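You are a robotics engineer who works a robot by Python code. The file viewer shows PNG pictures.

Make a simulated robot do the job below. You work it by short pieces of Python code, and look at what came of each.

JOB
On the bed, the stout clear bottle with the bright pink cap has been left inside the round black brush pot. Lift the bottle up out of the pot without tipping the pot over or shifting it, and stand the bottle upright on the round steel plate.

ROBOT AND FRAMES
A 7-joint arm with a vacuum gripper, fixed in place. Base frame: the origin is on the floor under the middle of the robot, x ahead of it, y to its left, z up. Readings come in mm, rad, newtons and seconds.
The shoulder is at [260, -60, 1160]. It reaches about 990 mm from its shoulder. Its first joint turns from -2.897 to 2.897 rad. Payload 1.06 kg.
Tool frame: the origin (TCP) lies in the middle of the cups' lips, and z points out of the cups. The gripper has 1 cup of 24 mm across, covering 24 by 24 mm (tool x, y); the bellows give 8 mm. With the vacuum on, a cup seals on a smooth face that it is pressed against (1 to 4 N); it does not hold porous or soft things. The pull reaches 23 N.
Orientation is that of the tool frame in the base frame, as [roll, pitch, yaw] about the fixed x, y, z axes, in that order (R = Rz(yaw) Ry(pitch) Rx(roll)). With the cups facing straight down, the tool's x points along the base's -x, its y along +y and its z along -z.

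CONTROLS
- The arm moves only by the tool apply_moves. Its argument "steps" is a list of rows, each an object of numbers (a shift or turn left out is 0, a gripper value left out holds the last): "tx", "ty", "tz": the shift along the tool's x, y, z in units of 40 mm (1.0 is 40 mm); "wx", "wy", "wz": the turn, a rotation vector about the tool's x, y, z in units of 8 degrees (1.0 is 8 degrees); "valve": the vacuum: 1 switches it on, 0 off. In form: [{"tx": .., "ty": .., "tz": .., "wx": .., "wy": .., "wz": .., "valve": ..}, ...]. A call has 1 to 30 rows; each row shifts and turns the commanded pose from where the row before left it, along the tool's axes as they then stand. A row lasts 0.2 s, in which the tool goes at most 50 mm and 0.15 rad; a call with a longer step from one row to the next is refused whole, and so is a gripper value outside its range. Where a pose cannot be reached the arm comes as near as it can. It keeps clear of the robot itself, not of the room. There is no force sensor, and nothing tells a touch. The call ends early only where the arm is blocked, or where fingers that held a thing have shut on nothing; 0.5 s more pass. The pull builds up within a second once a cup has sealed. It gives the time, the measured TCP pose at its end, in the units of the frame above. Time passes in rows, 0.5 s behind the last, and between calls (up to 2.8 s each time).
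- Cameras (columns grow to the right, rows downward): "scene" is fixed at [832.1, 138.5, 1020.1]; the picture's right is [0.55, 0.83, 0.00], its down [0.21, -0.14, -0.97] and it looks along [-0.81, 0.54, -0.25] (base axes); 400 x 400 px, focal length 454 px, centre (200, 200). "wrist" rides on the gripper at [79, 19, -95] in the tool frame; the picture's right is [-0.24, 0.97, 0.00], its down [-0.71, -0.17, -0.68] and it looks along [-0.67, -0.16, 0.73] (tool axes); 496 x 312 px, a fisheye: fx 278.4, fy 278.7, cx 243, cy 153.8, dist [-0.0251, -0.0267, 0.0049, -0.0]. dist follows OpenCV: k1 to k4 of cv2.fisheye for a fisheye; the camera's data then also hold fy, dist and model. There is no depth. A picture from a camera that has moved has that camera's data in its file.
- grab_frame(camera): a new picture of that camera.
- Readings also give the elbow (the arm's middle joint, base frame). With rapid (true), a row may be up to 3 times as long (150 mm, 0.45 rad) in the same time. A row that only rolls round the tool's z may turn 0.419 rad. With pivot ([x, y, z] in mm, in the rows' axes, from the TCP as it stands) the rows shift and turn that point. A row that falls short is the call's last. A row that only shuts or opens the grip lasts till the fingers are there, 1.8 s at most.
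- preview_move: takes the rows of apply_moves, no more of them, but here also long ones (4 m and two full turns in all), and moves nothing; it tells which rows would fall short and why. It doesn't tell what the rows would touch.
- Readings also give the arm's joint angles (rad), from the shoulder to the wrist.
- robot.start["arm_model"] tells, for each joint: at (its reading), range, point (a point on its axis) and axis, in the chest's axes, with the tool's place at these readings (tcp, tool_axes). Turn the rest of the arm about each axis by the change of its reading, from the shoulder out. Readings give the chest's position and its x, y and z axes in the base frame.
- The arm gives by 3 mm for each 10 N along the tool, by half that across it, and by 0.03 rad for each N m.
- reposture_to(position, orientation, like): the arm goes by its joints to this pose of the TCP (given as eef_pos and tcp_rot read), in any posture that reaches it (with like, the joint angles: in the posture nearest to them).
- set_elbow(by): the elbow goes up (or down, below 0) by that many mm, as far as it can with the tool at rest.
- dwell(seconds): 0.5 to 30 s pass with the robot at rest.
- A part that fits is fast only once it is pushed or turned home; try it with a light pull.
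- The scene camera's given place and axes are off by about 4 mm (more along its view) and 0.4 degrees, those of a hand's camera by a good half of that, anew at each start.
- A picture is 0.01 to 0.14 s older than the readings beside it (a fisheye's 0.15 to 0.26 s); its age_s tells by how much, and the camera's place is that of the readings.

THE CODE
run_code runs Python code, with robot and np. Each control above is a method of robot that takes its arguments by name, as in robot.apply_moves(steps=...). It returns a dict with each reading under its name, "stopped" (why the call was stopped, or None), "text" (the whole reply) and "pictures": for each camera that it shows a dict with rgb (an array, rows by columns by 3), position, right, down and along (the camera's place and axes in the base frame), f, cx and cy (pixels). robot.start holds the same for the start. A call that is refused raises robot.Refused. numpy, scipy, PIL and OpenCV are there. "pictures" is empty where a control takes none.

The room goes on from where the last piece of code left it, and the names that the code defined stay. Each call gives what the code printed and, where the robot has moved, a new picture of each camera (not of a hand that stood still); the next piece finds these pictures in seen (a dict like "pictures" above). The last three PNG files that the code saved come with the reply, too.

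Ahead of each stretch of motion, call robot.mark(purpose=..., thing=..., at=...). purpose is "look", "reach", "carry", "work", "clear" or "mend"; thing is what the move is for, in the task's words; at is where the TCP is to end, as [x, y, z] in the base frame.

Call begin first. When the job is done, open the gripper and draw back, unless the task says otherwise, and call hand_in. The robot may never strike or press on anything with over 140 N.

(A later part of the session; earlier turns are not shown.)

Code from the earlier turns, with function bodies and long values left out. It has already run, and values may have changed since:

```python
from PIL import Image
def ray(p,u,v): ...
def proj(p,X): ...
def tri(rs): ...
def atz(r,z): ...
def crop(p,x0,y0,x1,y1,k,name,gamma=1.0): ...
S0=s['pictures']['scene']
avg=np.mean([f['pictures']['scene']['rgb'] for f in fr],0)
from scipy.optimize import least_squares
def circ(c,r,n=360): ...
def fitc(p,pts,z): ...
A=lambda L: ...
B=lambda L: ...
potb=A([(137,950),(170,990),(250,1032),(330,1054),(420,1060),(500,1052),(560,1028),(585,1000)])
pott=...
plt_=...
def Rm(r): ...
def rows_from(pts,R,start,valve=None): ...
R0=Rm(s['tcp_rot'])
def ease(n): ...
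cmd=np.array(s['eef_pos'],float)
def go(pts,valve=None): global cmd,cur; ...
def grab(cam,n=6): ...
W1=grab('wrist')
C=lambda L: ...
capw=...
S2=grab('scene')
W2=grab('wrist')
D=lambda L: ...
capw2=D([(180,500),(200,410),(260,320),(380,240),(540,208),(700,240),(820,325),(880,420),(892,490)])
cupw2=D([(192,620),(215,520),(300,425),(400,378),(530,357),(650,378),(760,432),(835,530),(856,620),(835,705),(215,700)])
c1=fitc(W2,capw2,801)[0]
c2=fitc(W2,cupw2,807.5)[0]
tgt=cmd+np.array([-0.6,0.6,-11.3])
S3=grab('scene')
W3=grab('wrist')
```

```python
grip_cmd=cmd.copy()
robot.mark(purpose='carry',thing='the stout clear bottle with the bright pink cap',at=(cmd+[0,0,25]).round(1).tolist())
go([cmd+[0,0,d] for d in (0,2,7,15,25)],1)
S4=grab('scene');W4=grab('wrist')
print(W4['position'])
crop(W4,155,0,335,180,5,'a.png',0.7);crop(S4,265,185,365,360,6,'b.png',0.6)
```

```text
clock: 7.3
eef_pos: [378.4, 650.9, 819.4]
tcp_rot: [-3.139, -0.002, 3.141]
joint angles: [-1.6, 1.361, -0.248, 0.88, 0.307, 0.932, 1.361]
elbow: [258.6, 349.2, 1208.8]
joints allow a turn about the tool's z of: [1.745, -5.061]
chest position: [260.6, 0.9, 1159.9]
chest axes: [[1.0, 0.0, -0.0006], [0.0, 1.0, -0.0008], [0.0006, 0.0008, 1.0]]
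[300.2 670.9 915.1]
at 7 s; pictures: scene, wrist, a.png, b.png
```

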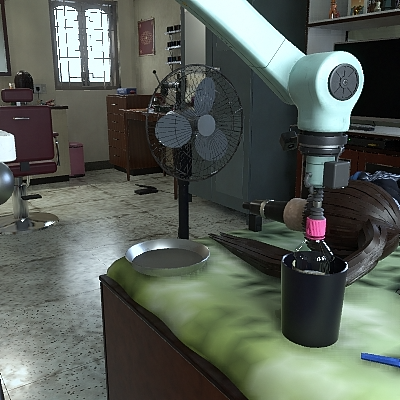

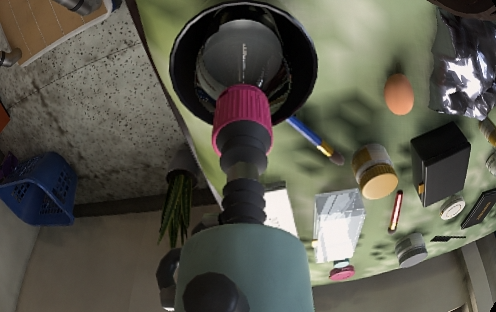

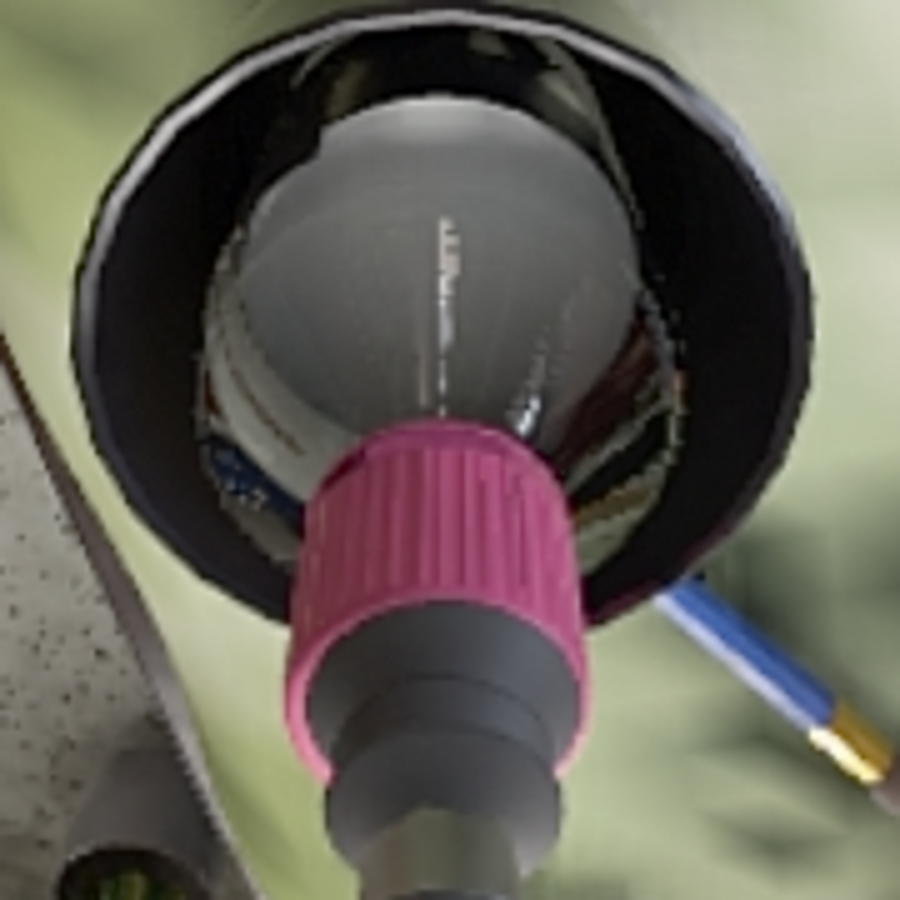

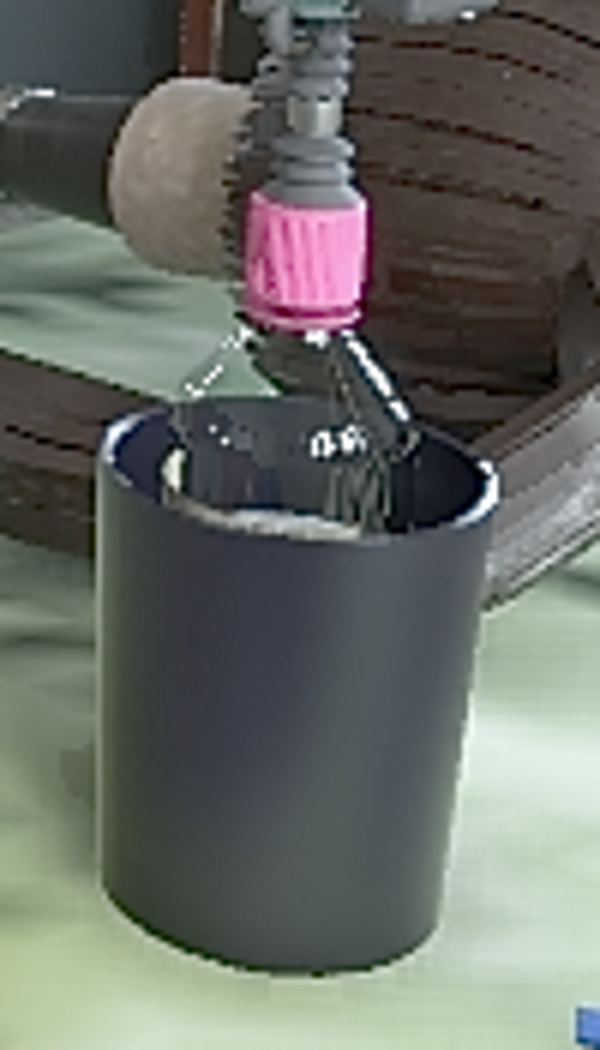

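```python
plf=B([(222,365),(280,305),(400,258),(520,238),(650,232),(780,248),(880,285),(935,335)])
def res_c(p,pts,c,r):
    P=proj(p,circ(c,r,3000));return np.array([np.min(np.linalg.norm(P-q,axis=1)) for q in pts])
def sres(p,pts,c,r):
    P=np.array([atz(ray(p,*q),c[2]) for q in pts]);return np.hypot(P[:,0]-c[0],P[:,1]-c[1])-r
for zf in (628,632,636):
    r=least_squares(lambda x:np.r_[sres(S0,plf,[x[0],x[1],zf],x[2]),sres(S0,plt_,[x[0],x[1],x[3]],x[4])],[-10,612,75,650,95]);print(zf,r.x.round(1),np.abs(r.fun).max())
r=least_squares(lambda x:np.r_[sres(S0,potb,[x[0],x[1],630],x[2]),sres(S0,pott,[x[0],x[1],x[3]],x[4])],[380,650,46,750,50]);print(r.x)
def bez(P,n=400):
    P=np.array(P,float);t=np.linspace(0,1,n)[:,None]
    return (1-t)**3*P[0]+3*(1-t)**2*t*P[1]+3*(1-t)*t**2*P[2]+t**3*P[3]
hov=np.array([-8,610,842.])
u=np.r_[(hov-cmd)[:2],0];u/=np.linalg.norm(u)
a=np.r_[cmd[:2],932];b=a+u*60+[0,0,28]
path=np.vstack([np.linspace(cmd,a,200),bez([a,a+[0,0,22],b-u*35,b]),bez([b,b+u*130,hov+[0,0,70]-u*25,hov])])
sl=np.r_[0,np.cumsum(np.linalg.norm(np.diff(path,axis=0),axis=1))]
v=np.array([7,15,21,24,24,22,20,20,23,28,33,36,36,36,36,36,34,30,25,19,13,7,3.]);print(v.sum(),sl[-1])
ss=np.cumsum(v)/v.sum()*sl[-1]
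pts=np.stack([np.interp(ss,sl,path[:,i]) for i in range(3)],1);print(pts.round())
print(robot.preview_move(steps=rows_from(pts,R0,cmd,1))['text'])
```

```text
628 [-15.  615.4  81.7 648.4  95.5] 1.977738618814655
632 [ -6.4 610.5  80.9 652.2  94.5] 1.9575627564030924
636 [  2.3 605.6  80.1 656.   93.5] 1.9373870273786054
[380.60324477 652.8237824   46.59399744 750.12317222  51.01695564]
548.0 549.5596962731682
[[379. 651. 826.]
 [379. 651. 841.]
 [379. 651. 862.]
 [379. 651. 886.]
 [379. 651. 910.]
 [379. 651. 933.]
 [370. 650. 950.]
 [352. 648. 957.]
 [329. 646. 960.]
 [301. 643. 960.]
 [268. 640. 958.]
 [233. 636. 954.]
 [197. 632. 948.]
 [162. 628. 940.]
 [127. 624. 931.]
 [ 94. 621. 919.]
 [ 62. 618. 905.]
 [ 36. 615. 891.]
 [ 17. 613. 876.]
 [  3. 611. 862.]
 [ -4. 610. 851.]
 [ -7. 610. 845.]
 [ -8. 610. 842.]]
every row is in reach
at 7 s; pictures: scene, wrist
```

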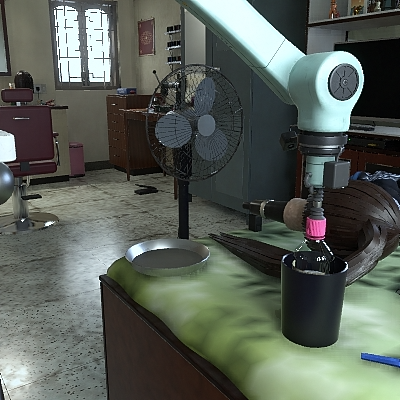

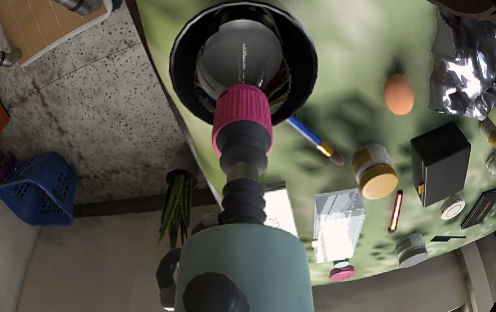

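```python
robot.mark(purpose='carry',thing='the stout clear bottle with the bright pink cap',at=hov.tolist())
go(list(pts),1)
S5=grab('scene');W5=grab('wrist')
print(W5['position'])
crop(W5,130,0,360,180,5,'a.png',0.7);crop(S5,110,160,225,290,9,'b.png',0.8)
```

```text
clock: 12.9
eef_pos: [-7.7, 608.4, 842.8]
tcp_rot: [-3.138, -0.003, 3.141]
joint angles: [-1.838, 1.269, 0.422, 1.091, -0.529, 0.883, 2.327]
elbow: [134.4, 328.1, 1248.6]
joints allow a turn about the tool's z of: [0.0, -5.585]
chest position: [260.5, 0.8, 1160.0]
chest axes: [[1.0, 0.0, -0.0005], [0.0, 1.0, -0.0007], [0.0005, 0.0007, 1.0]]
[-86.4 626.9 939.2]
at 13 s; pictures: scene, wrist, a.png, b.png
```

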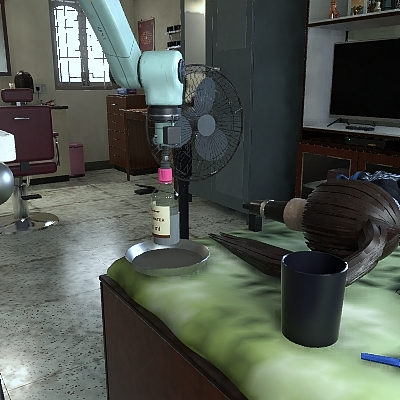

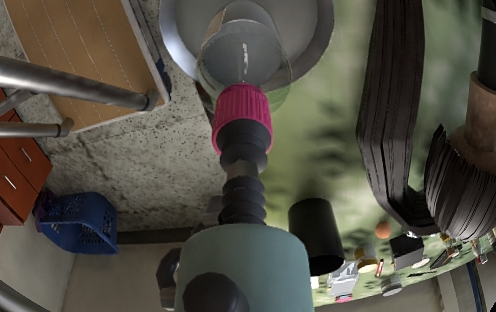

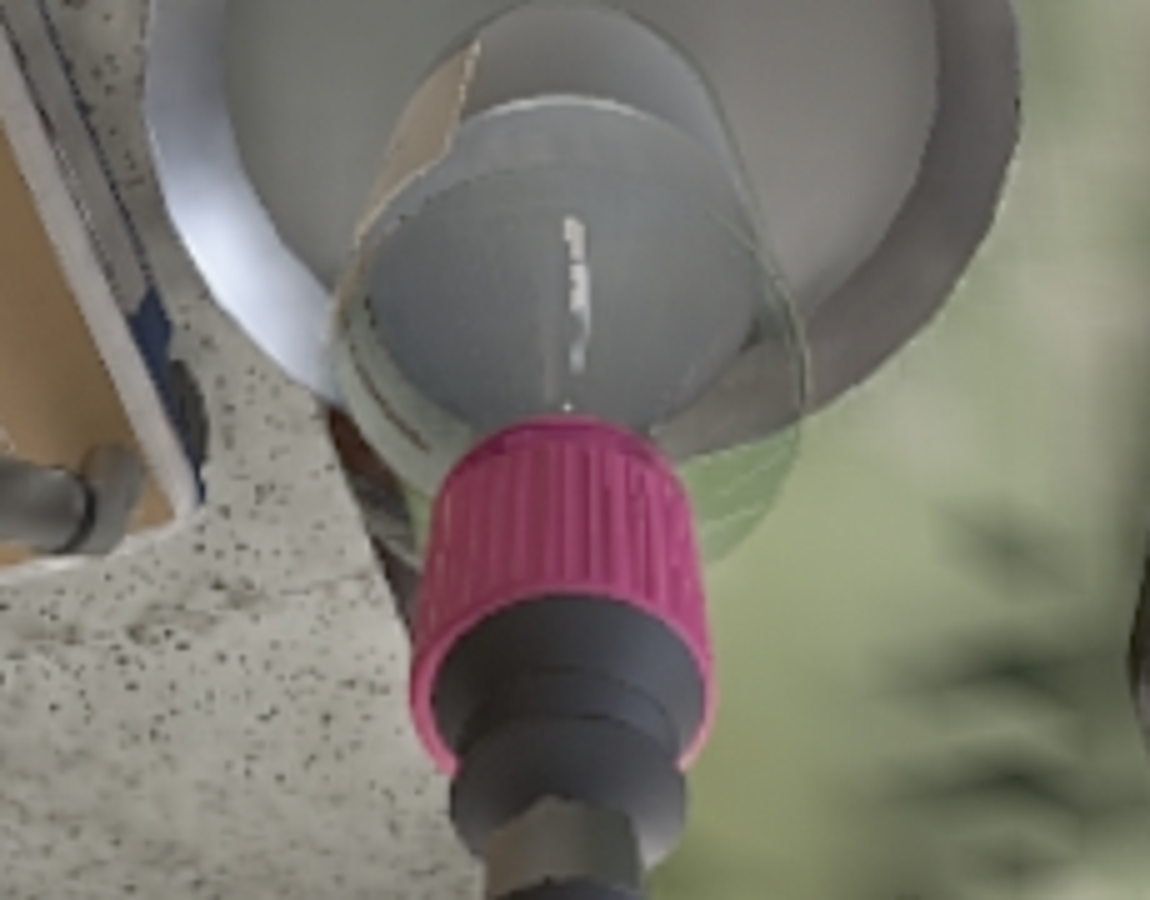

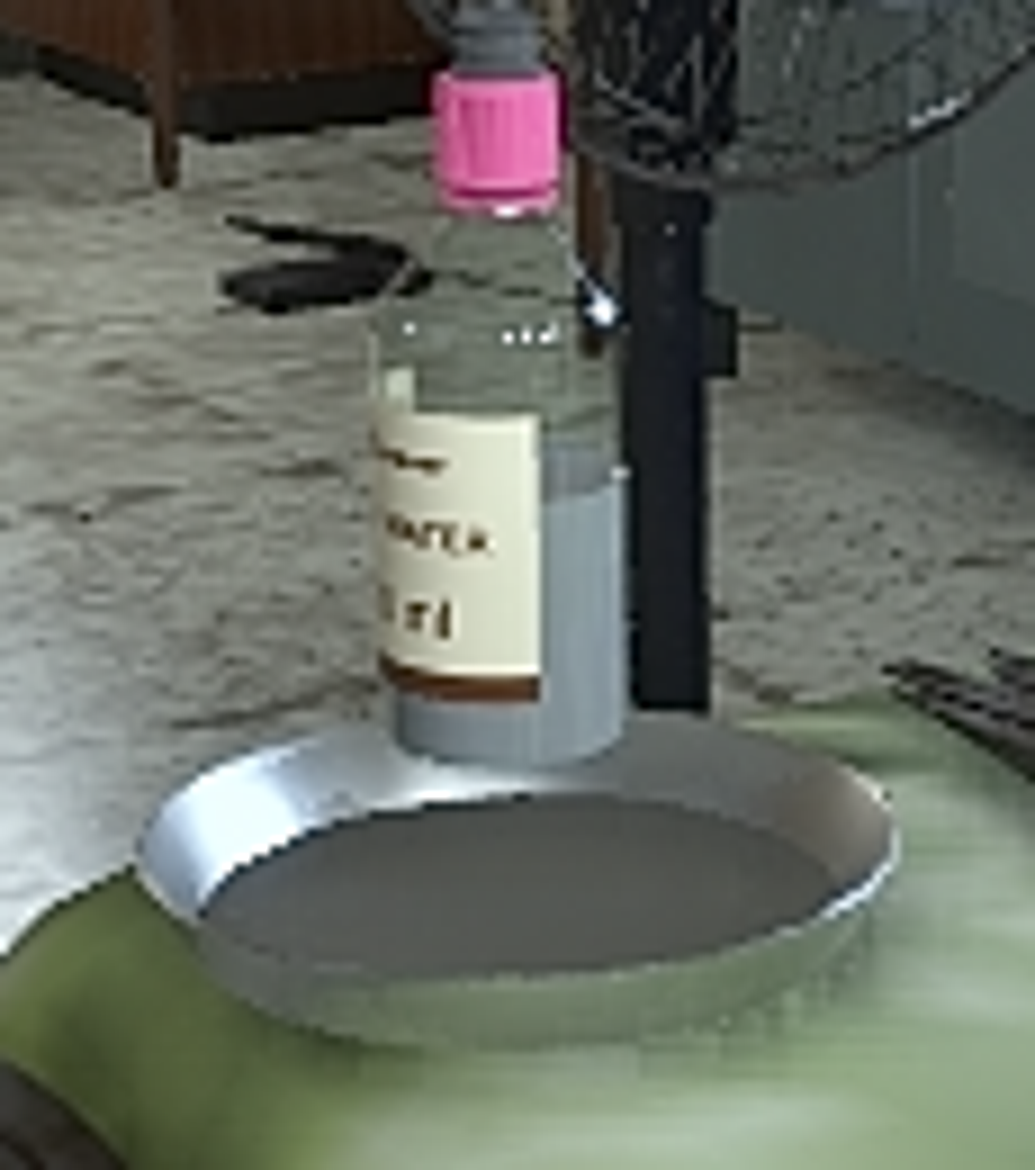

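```python
E=lambda L:[(130+u/5,v/5) for u,v in L]
F=lambda L:[(110+u/9,160+v/9) for u,v in L]
rimw=E([(150,10),(144,100),(165,205),(215,303),(320,393),(700,456),(820,410),(930,320),(995,220),(1021,110),(1015,20)])
flw=E([(226,10),(226,90),(243,170),(280,240),(325,287),(825,300),(880,245),(920,170),(938,90),(935,10)])
def f(x):
    return np.r_[0.4*sres(S0,plf,[x[0],x[1],x[5]],x[2]),0.4*sres(S0,plt_,[x[0],x[1],x[3]],x[4]),sres(W5,flw,[x[0],x[1],x[5]],x[2]),sres(W5,rimw,[x[0],x[1],x[3]],x[4])]
r=least_squares(f,[-10,612,80,650,95,630]);print(r.x.round(1),r.fun.round(1))
for z in (628,632,636):print(z,fitc(W5,flw,z)[0],fitc(W5,rimw,z+20)[0])
bot=F([(395,737),(430,756),(480,766),(530,768),(580,760),(620,738)])
for z in (670,674,678,682):print(z,fitc(S5,bot,z)[0])
print('cap',tri([ray(S5,110+497/9,160+72/9),ray(W5,130+562/5,700/5)]))
for z in (674,676,678,680):
    print(z,(proj(S5,circ([-7,609,z],28))[:,1].max()-160)*9)
print((proj(S5,[-7.7,608.4,843.5])-[110,160])*9)
```

```text
[ -8.7 611.5  80.8 651.2  94.2 631.1] [ 0.1 -0.5 -0.5 -0.5  0.4  0.6  0.2  0.2  0.5  0.7  0.3 -0.3 -0.2  0.2
  0.6  0.2  0.7 -0.5 -0.3  0.4  0.5  0.2 -0.4  0.1  0.4 -0.3 -0.1  0.4
  0.  -0.3 -0.2 -0.6 -0.3  0.2  1.1 -0.5 -0.9 -0.2  0.1  0.6  0.1 -0.7]
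628 [ -7.7 611.3  81.6] [ -7.8 611.3  95.2]
632 [ -8.7 611.5  80.5] [ -8.9 611.5  93.9]
636 [ -9.7 611.7  79.5] [ -9.9 611.7  92.6]
670 [-31.3 622.1  29.4]
674 [-21.5 616.6  29.1]
678 [-11.6 611.1  28.7]
682 [ -1.7 605.6  28.4]
cap (array([ -8.28054241, 607.95623885, 844.80256017]), [np.float64(0.33127513627195704), np.float64(0.3312751362718896)])
674 789.549699374991
676 781.7563151364257
678 773.9550852972723
680 766.1459980043143
[[498.45352638  77.88291558]]
at 13 s; pictures: none, as the robot has not moved
```

```python
st=cmd.copy();tgt=cmd+np.array([-0.5,2,-50.6])
robot.mark(purpose='carry',thing='the stout clear bottle with the bright pink cap',at=tgt.round(1).tolist())
go([st+[-0.5*min(1,d/35),2*min(1,d/35),-d] for d in (6,18,31,41,46,49,50.6)],1)
S6=grab('scene');W6=grab('wrist')
print(cmd,W6['position'])
crop(W6,130,0,360,180,5,'a.png',0.7);crop(S6,110,160,225,290,9,'b.png',0.8)
```

```text
clock: 14.7
eef_pos: [-7.6, 611.9, 799.4]
tcp_rot: [-3.14, -0.003, 3.141]
joint angles: [-1.854, 1.361, 0.412, 1.011, -0.539, 0.864, 2.316]
elbow: [129.0, 329.8, 1208.4]
joints allow a turn about the tool's z of: [0.0, -5.585]
chest position: [260.5, 0.2, 1160.0]
chest axes: [[1.0, 0.0, -0.0005], [0.0, 1.0, -0.0002], [0.0005, 0.0002, 1.0]]
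[ -8.5 612.  791.4] [-87.7 630.7 894.9]
at 15 s; pictures: scene, wrist, a.png, b.png
```

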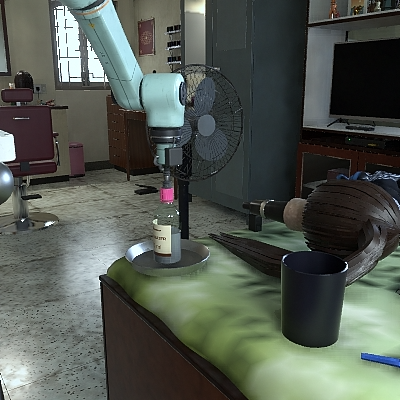

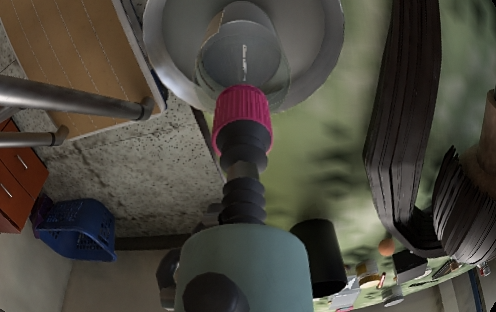

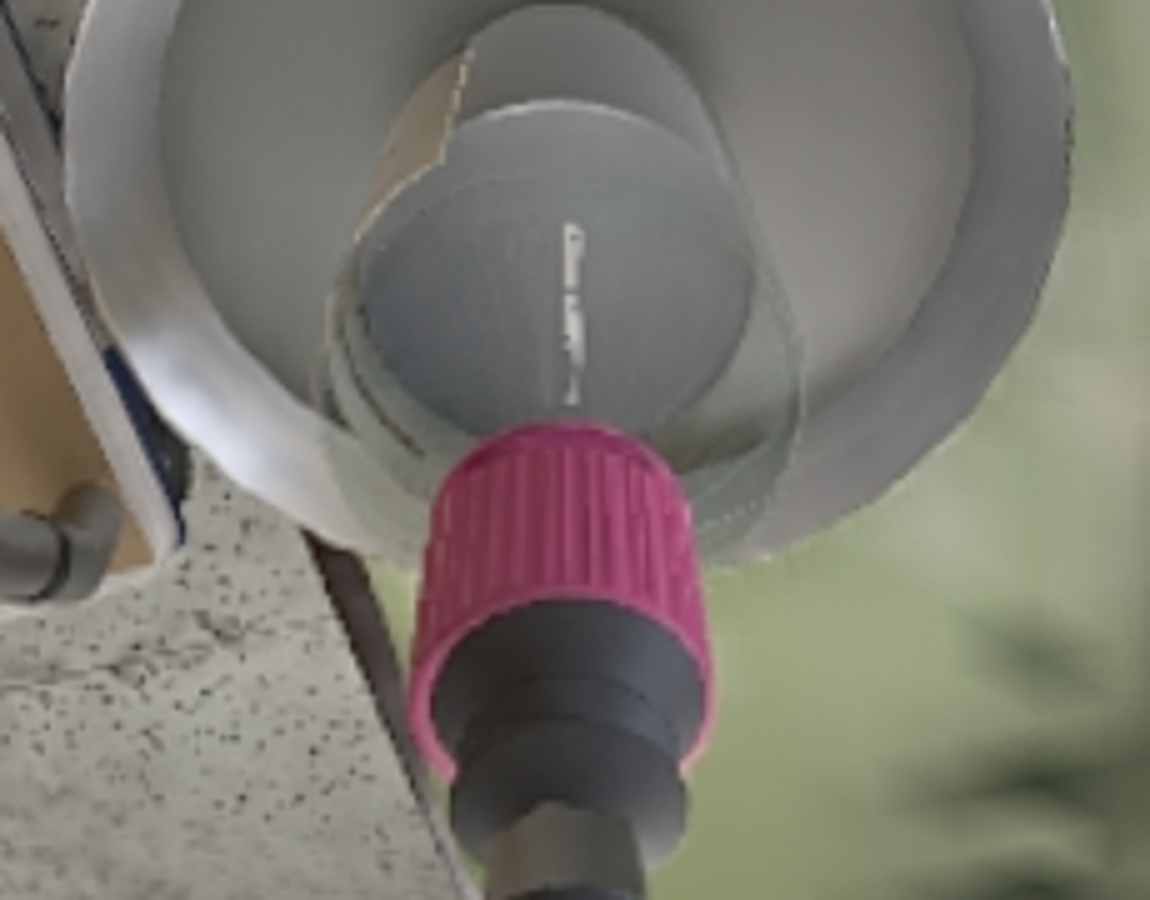

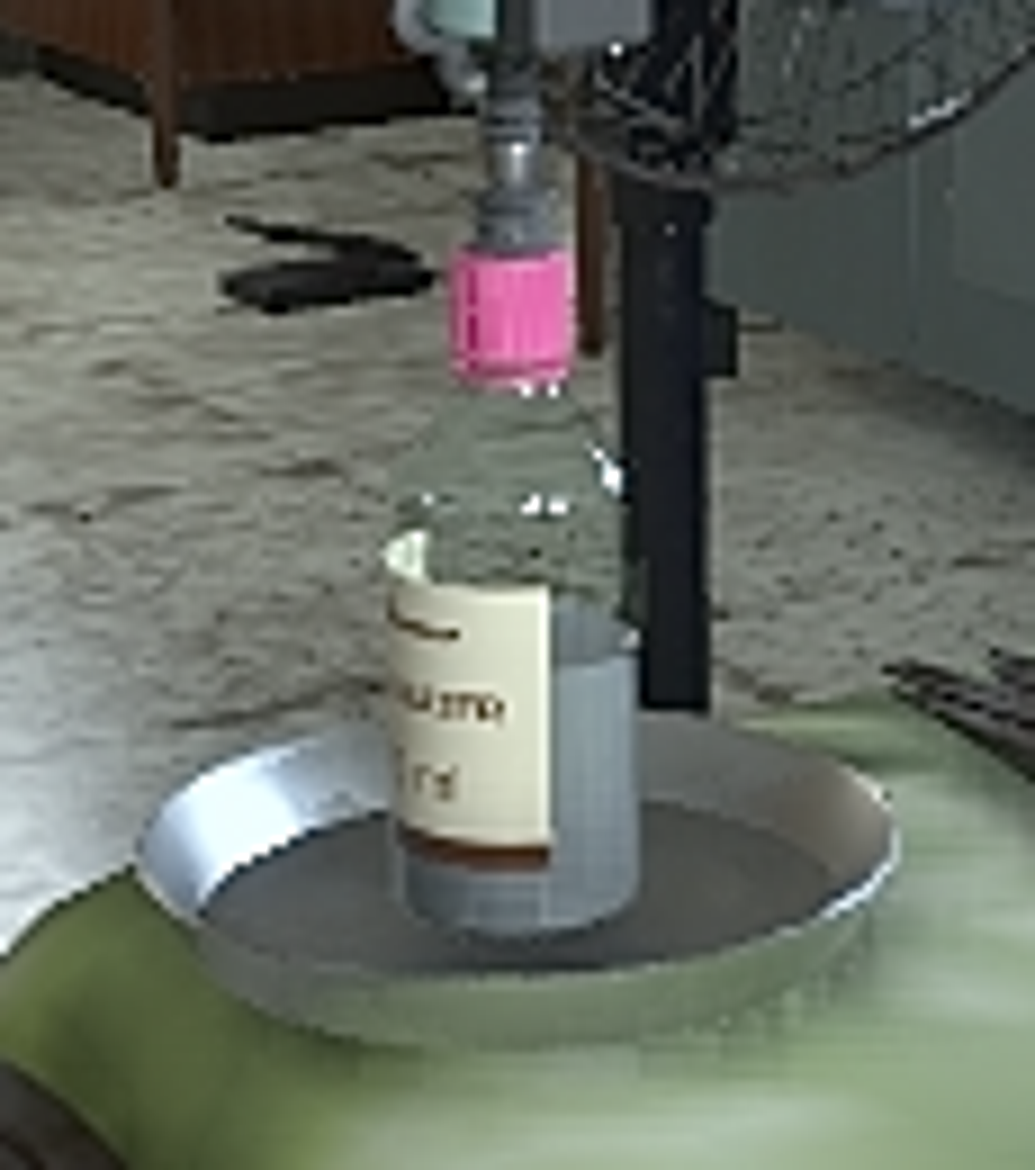

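```python
st=cmd.copy()
robot.mark(purpose='clear',thing='the stout clear bottle with the bright pink cap',at=(st+[0,0,110]).round(1).tolist())
go([st+[0,0,d] for d in (4,6,6,6,7,12,24,48,76,99,110)],0)
S7=grab('scene');W7=grab('wrist')
crop(S7,100,120,365,360,4,'a.png',0.8)
d=np.abs(S7['rgb']-avg).mean(2);Image.fromarray(np.clip(d*5,0,255).astype(np.uint8)).resize((800,800)).save('b.png')
```

```text
clock: 17.4
eef_pos: [-8.6, 609.6, 901.5]
tcp_rot: [-3.14, -0.003, 3.141]
joint angles: [-1.824, 1.175, 0.447, 1.124, -0.511, 0.948, 2.323]
elbow: [141.8, 322.5, 1288.1]
joints allow a turn about the tool's z of: [0.175, -5.585]
chest position: [260.5, 2.1, 1159.1]
chest axes: [[1.0, 0.0, -0.0005], [0.0, 1.0, -0.0011], [0.0005, 0.0011, 1.0]]
at 17 s; pictures: scene, wrist, a.png, b.png
```

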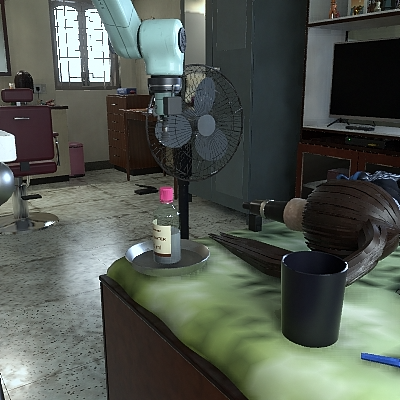

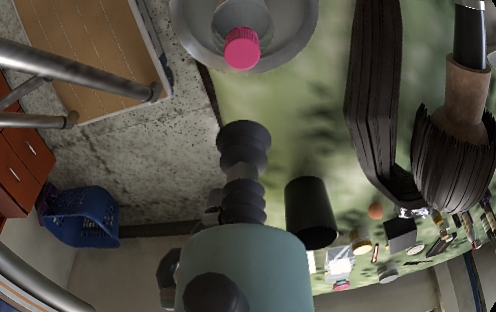

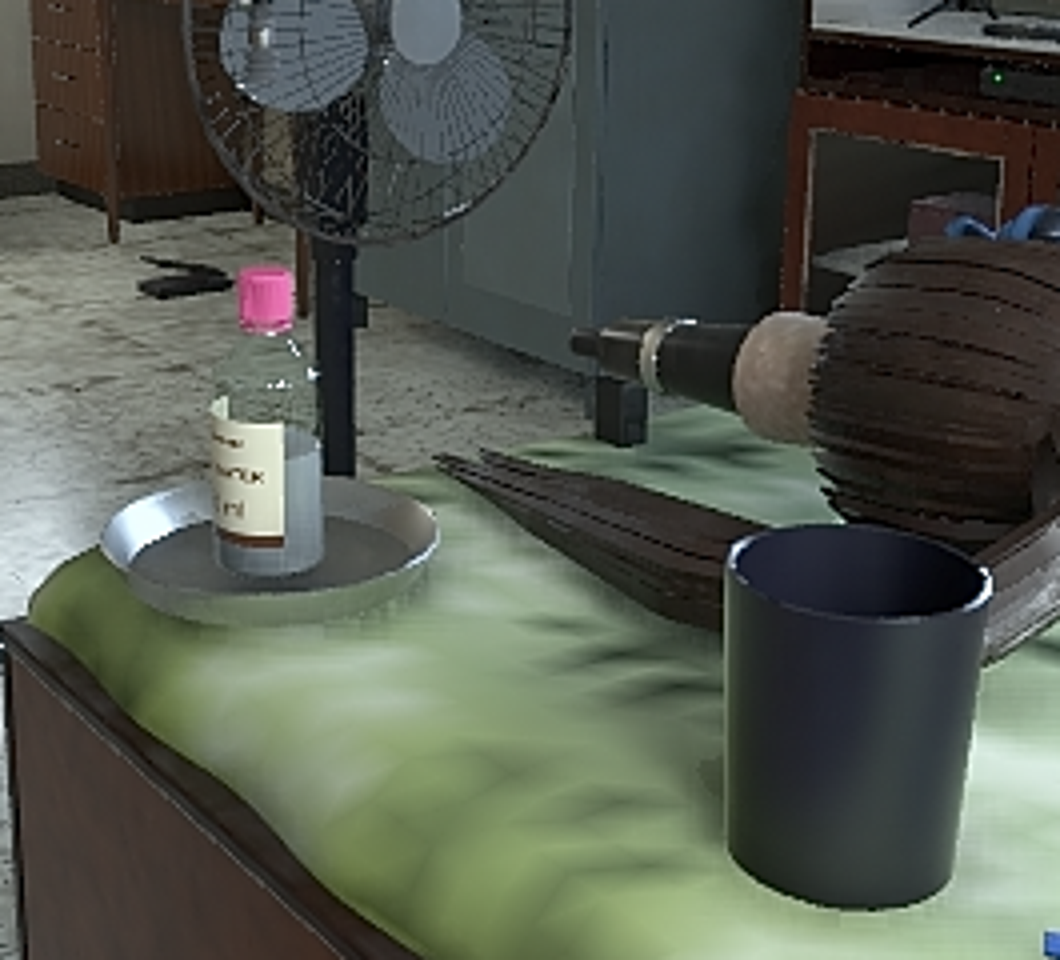

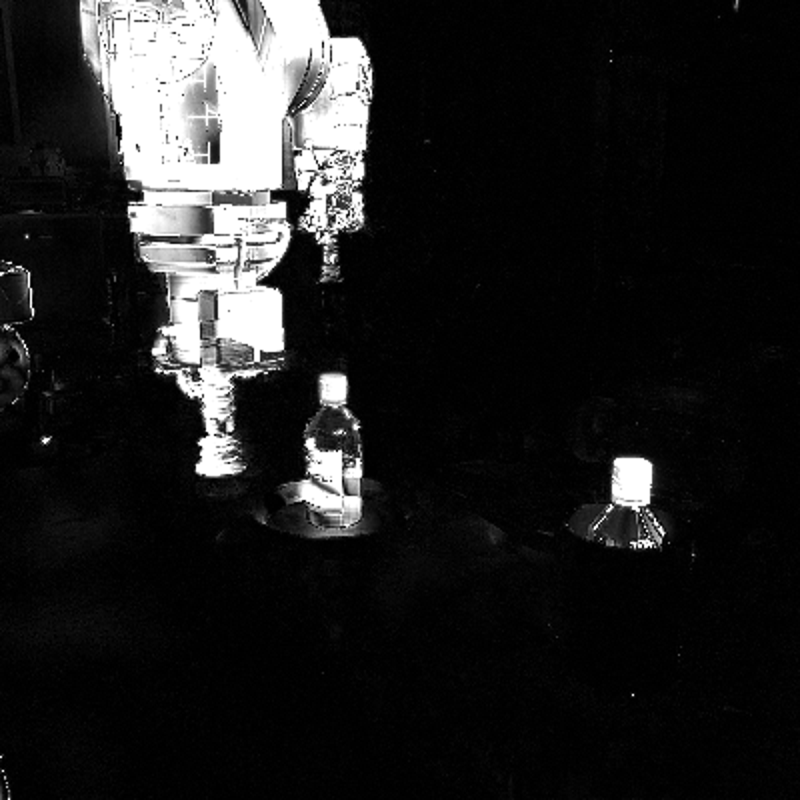

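Request:
hand_in()

```text
Handed in.
```

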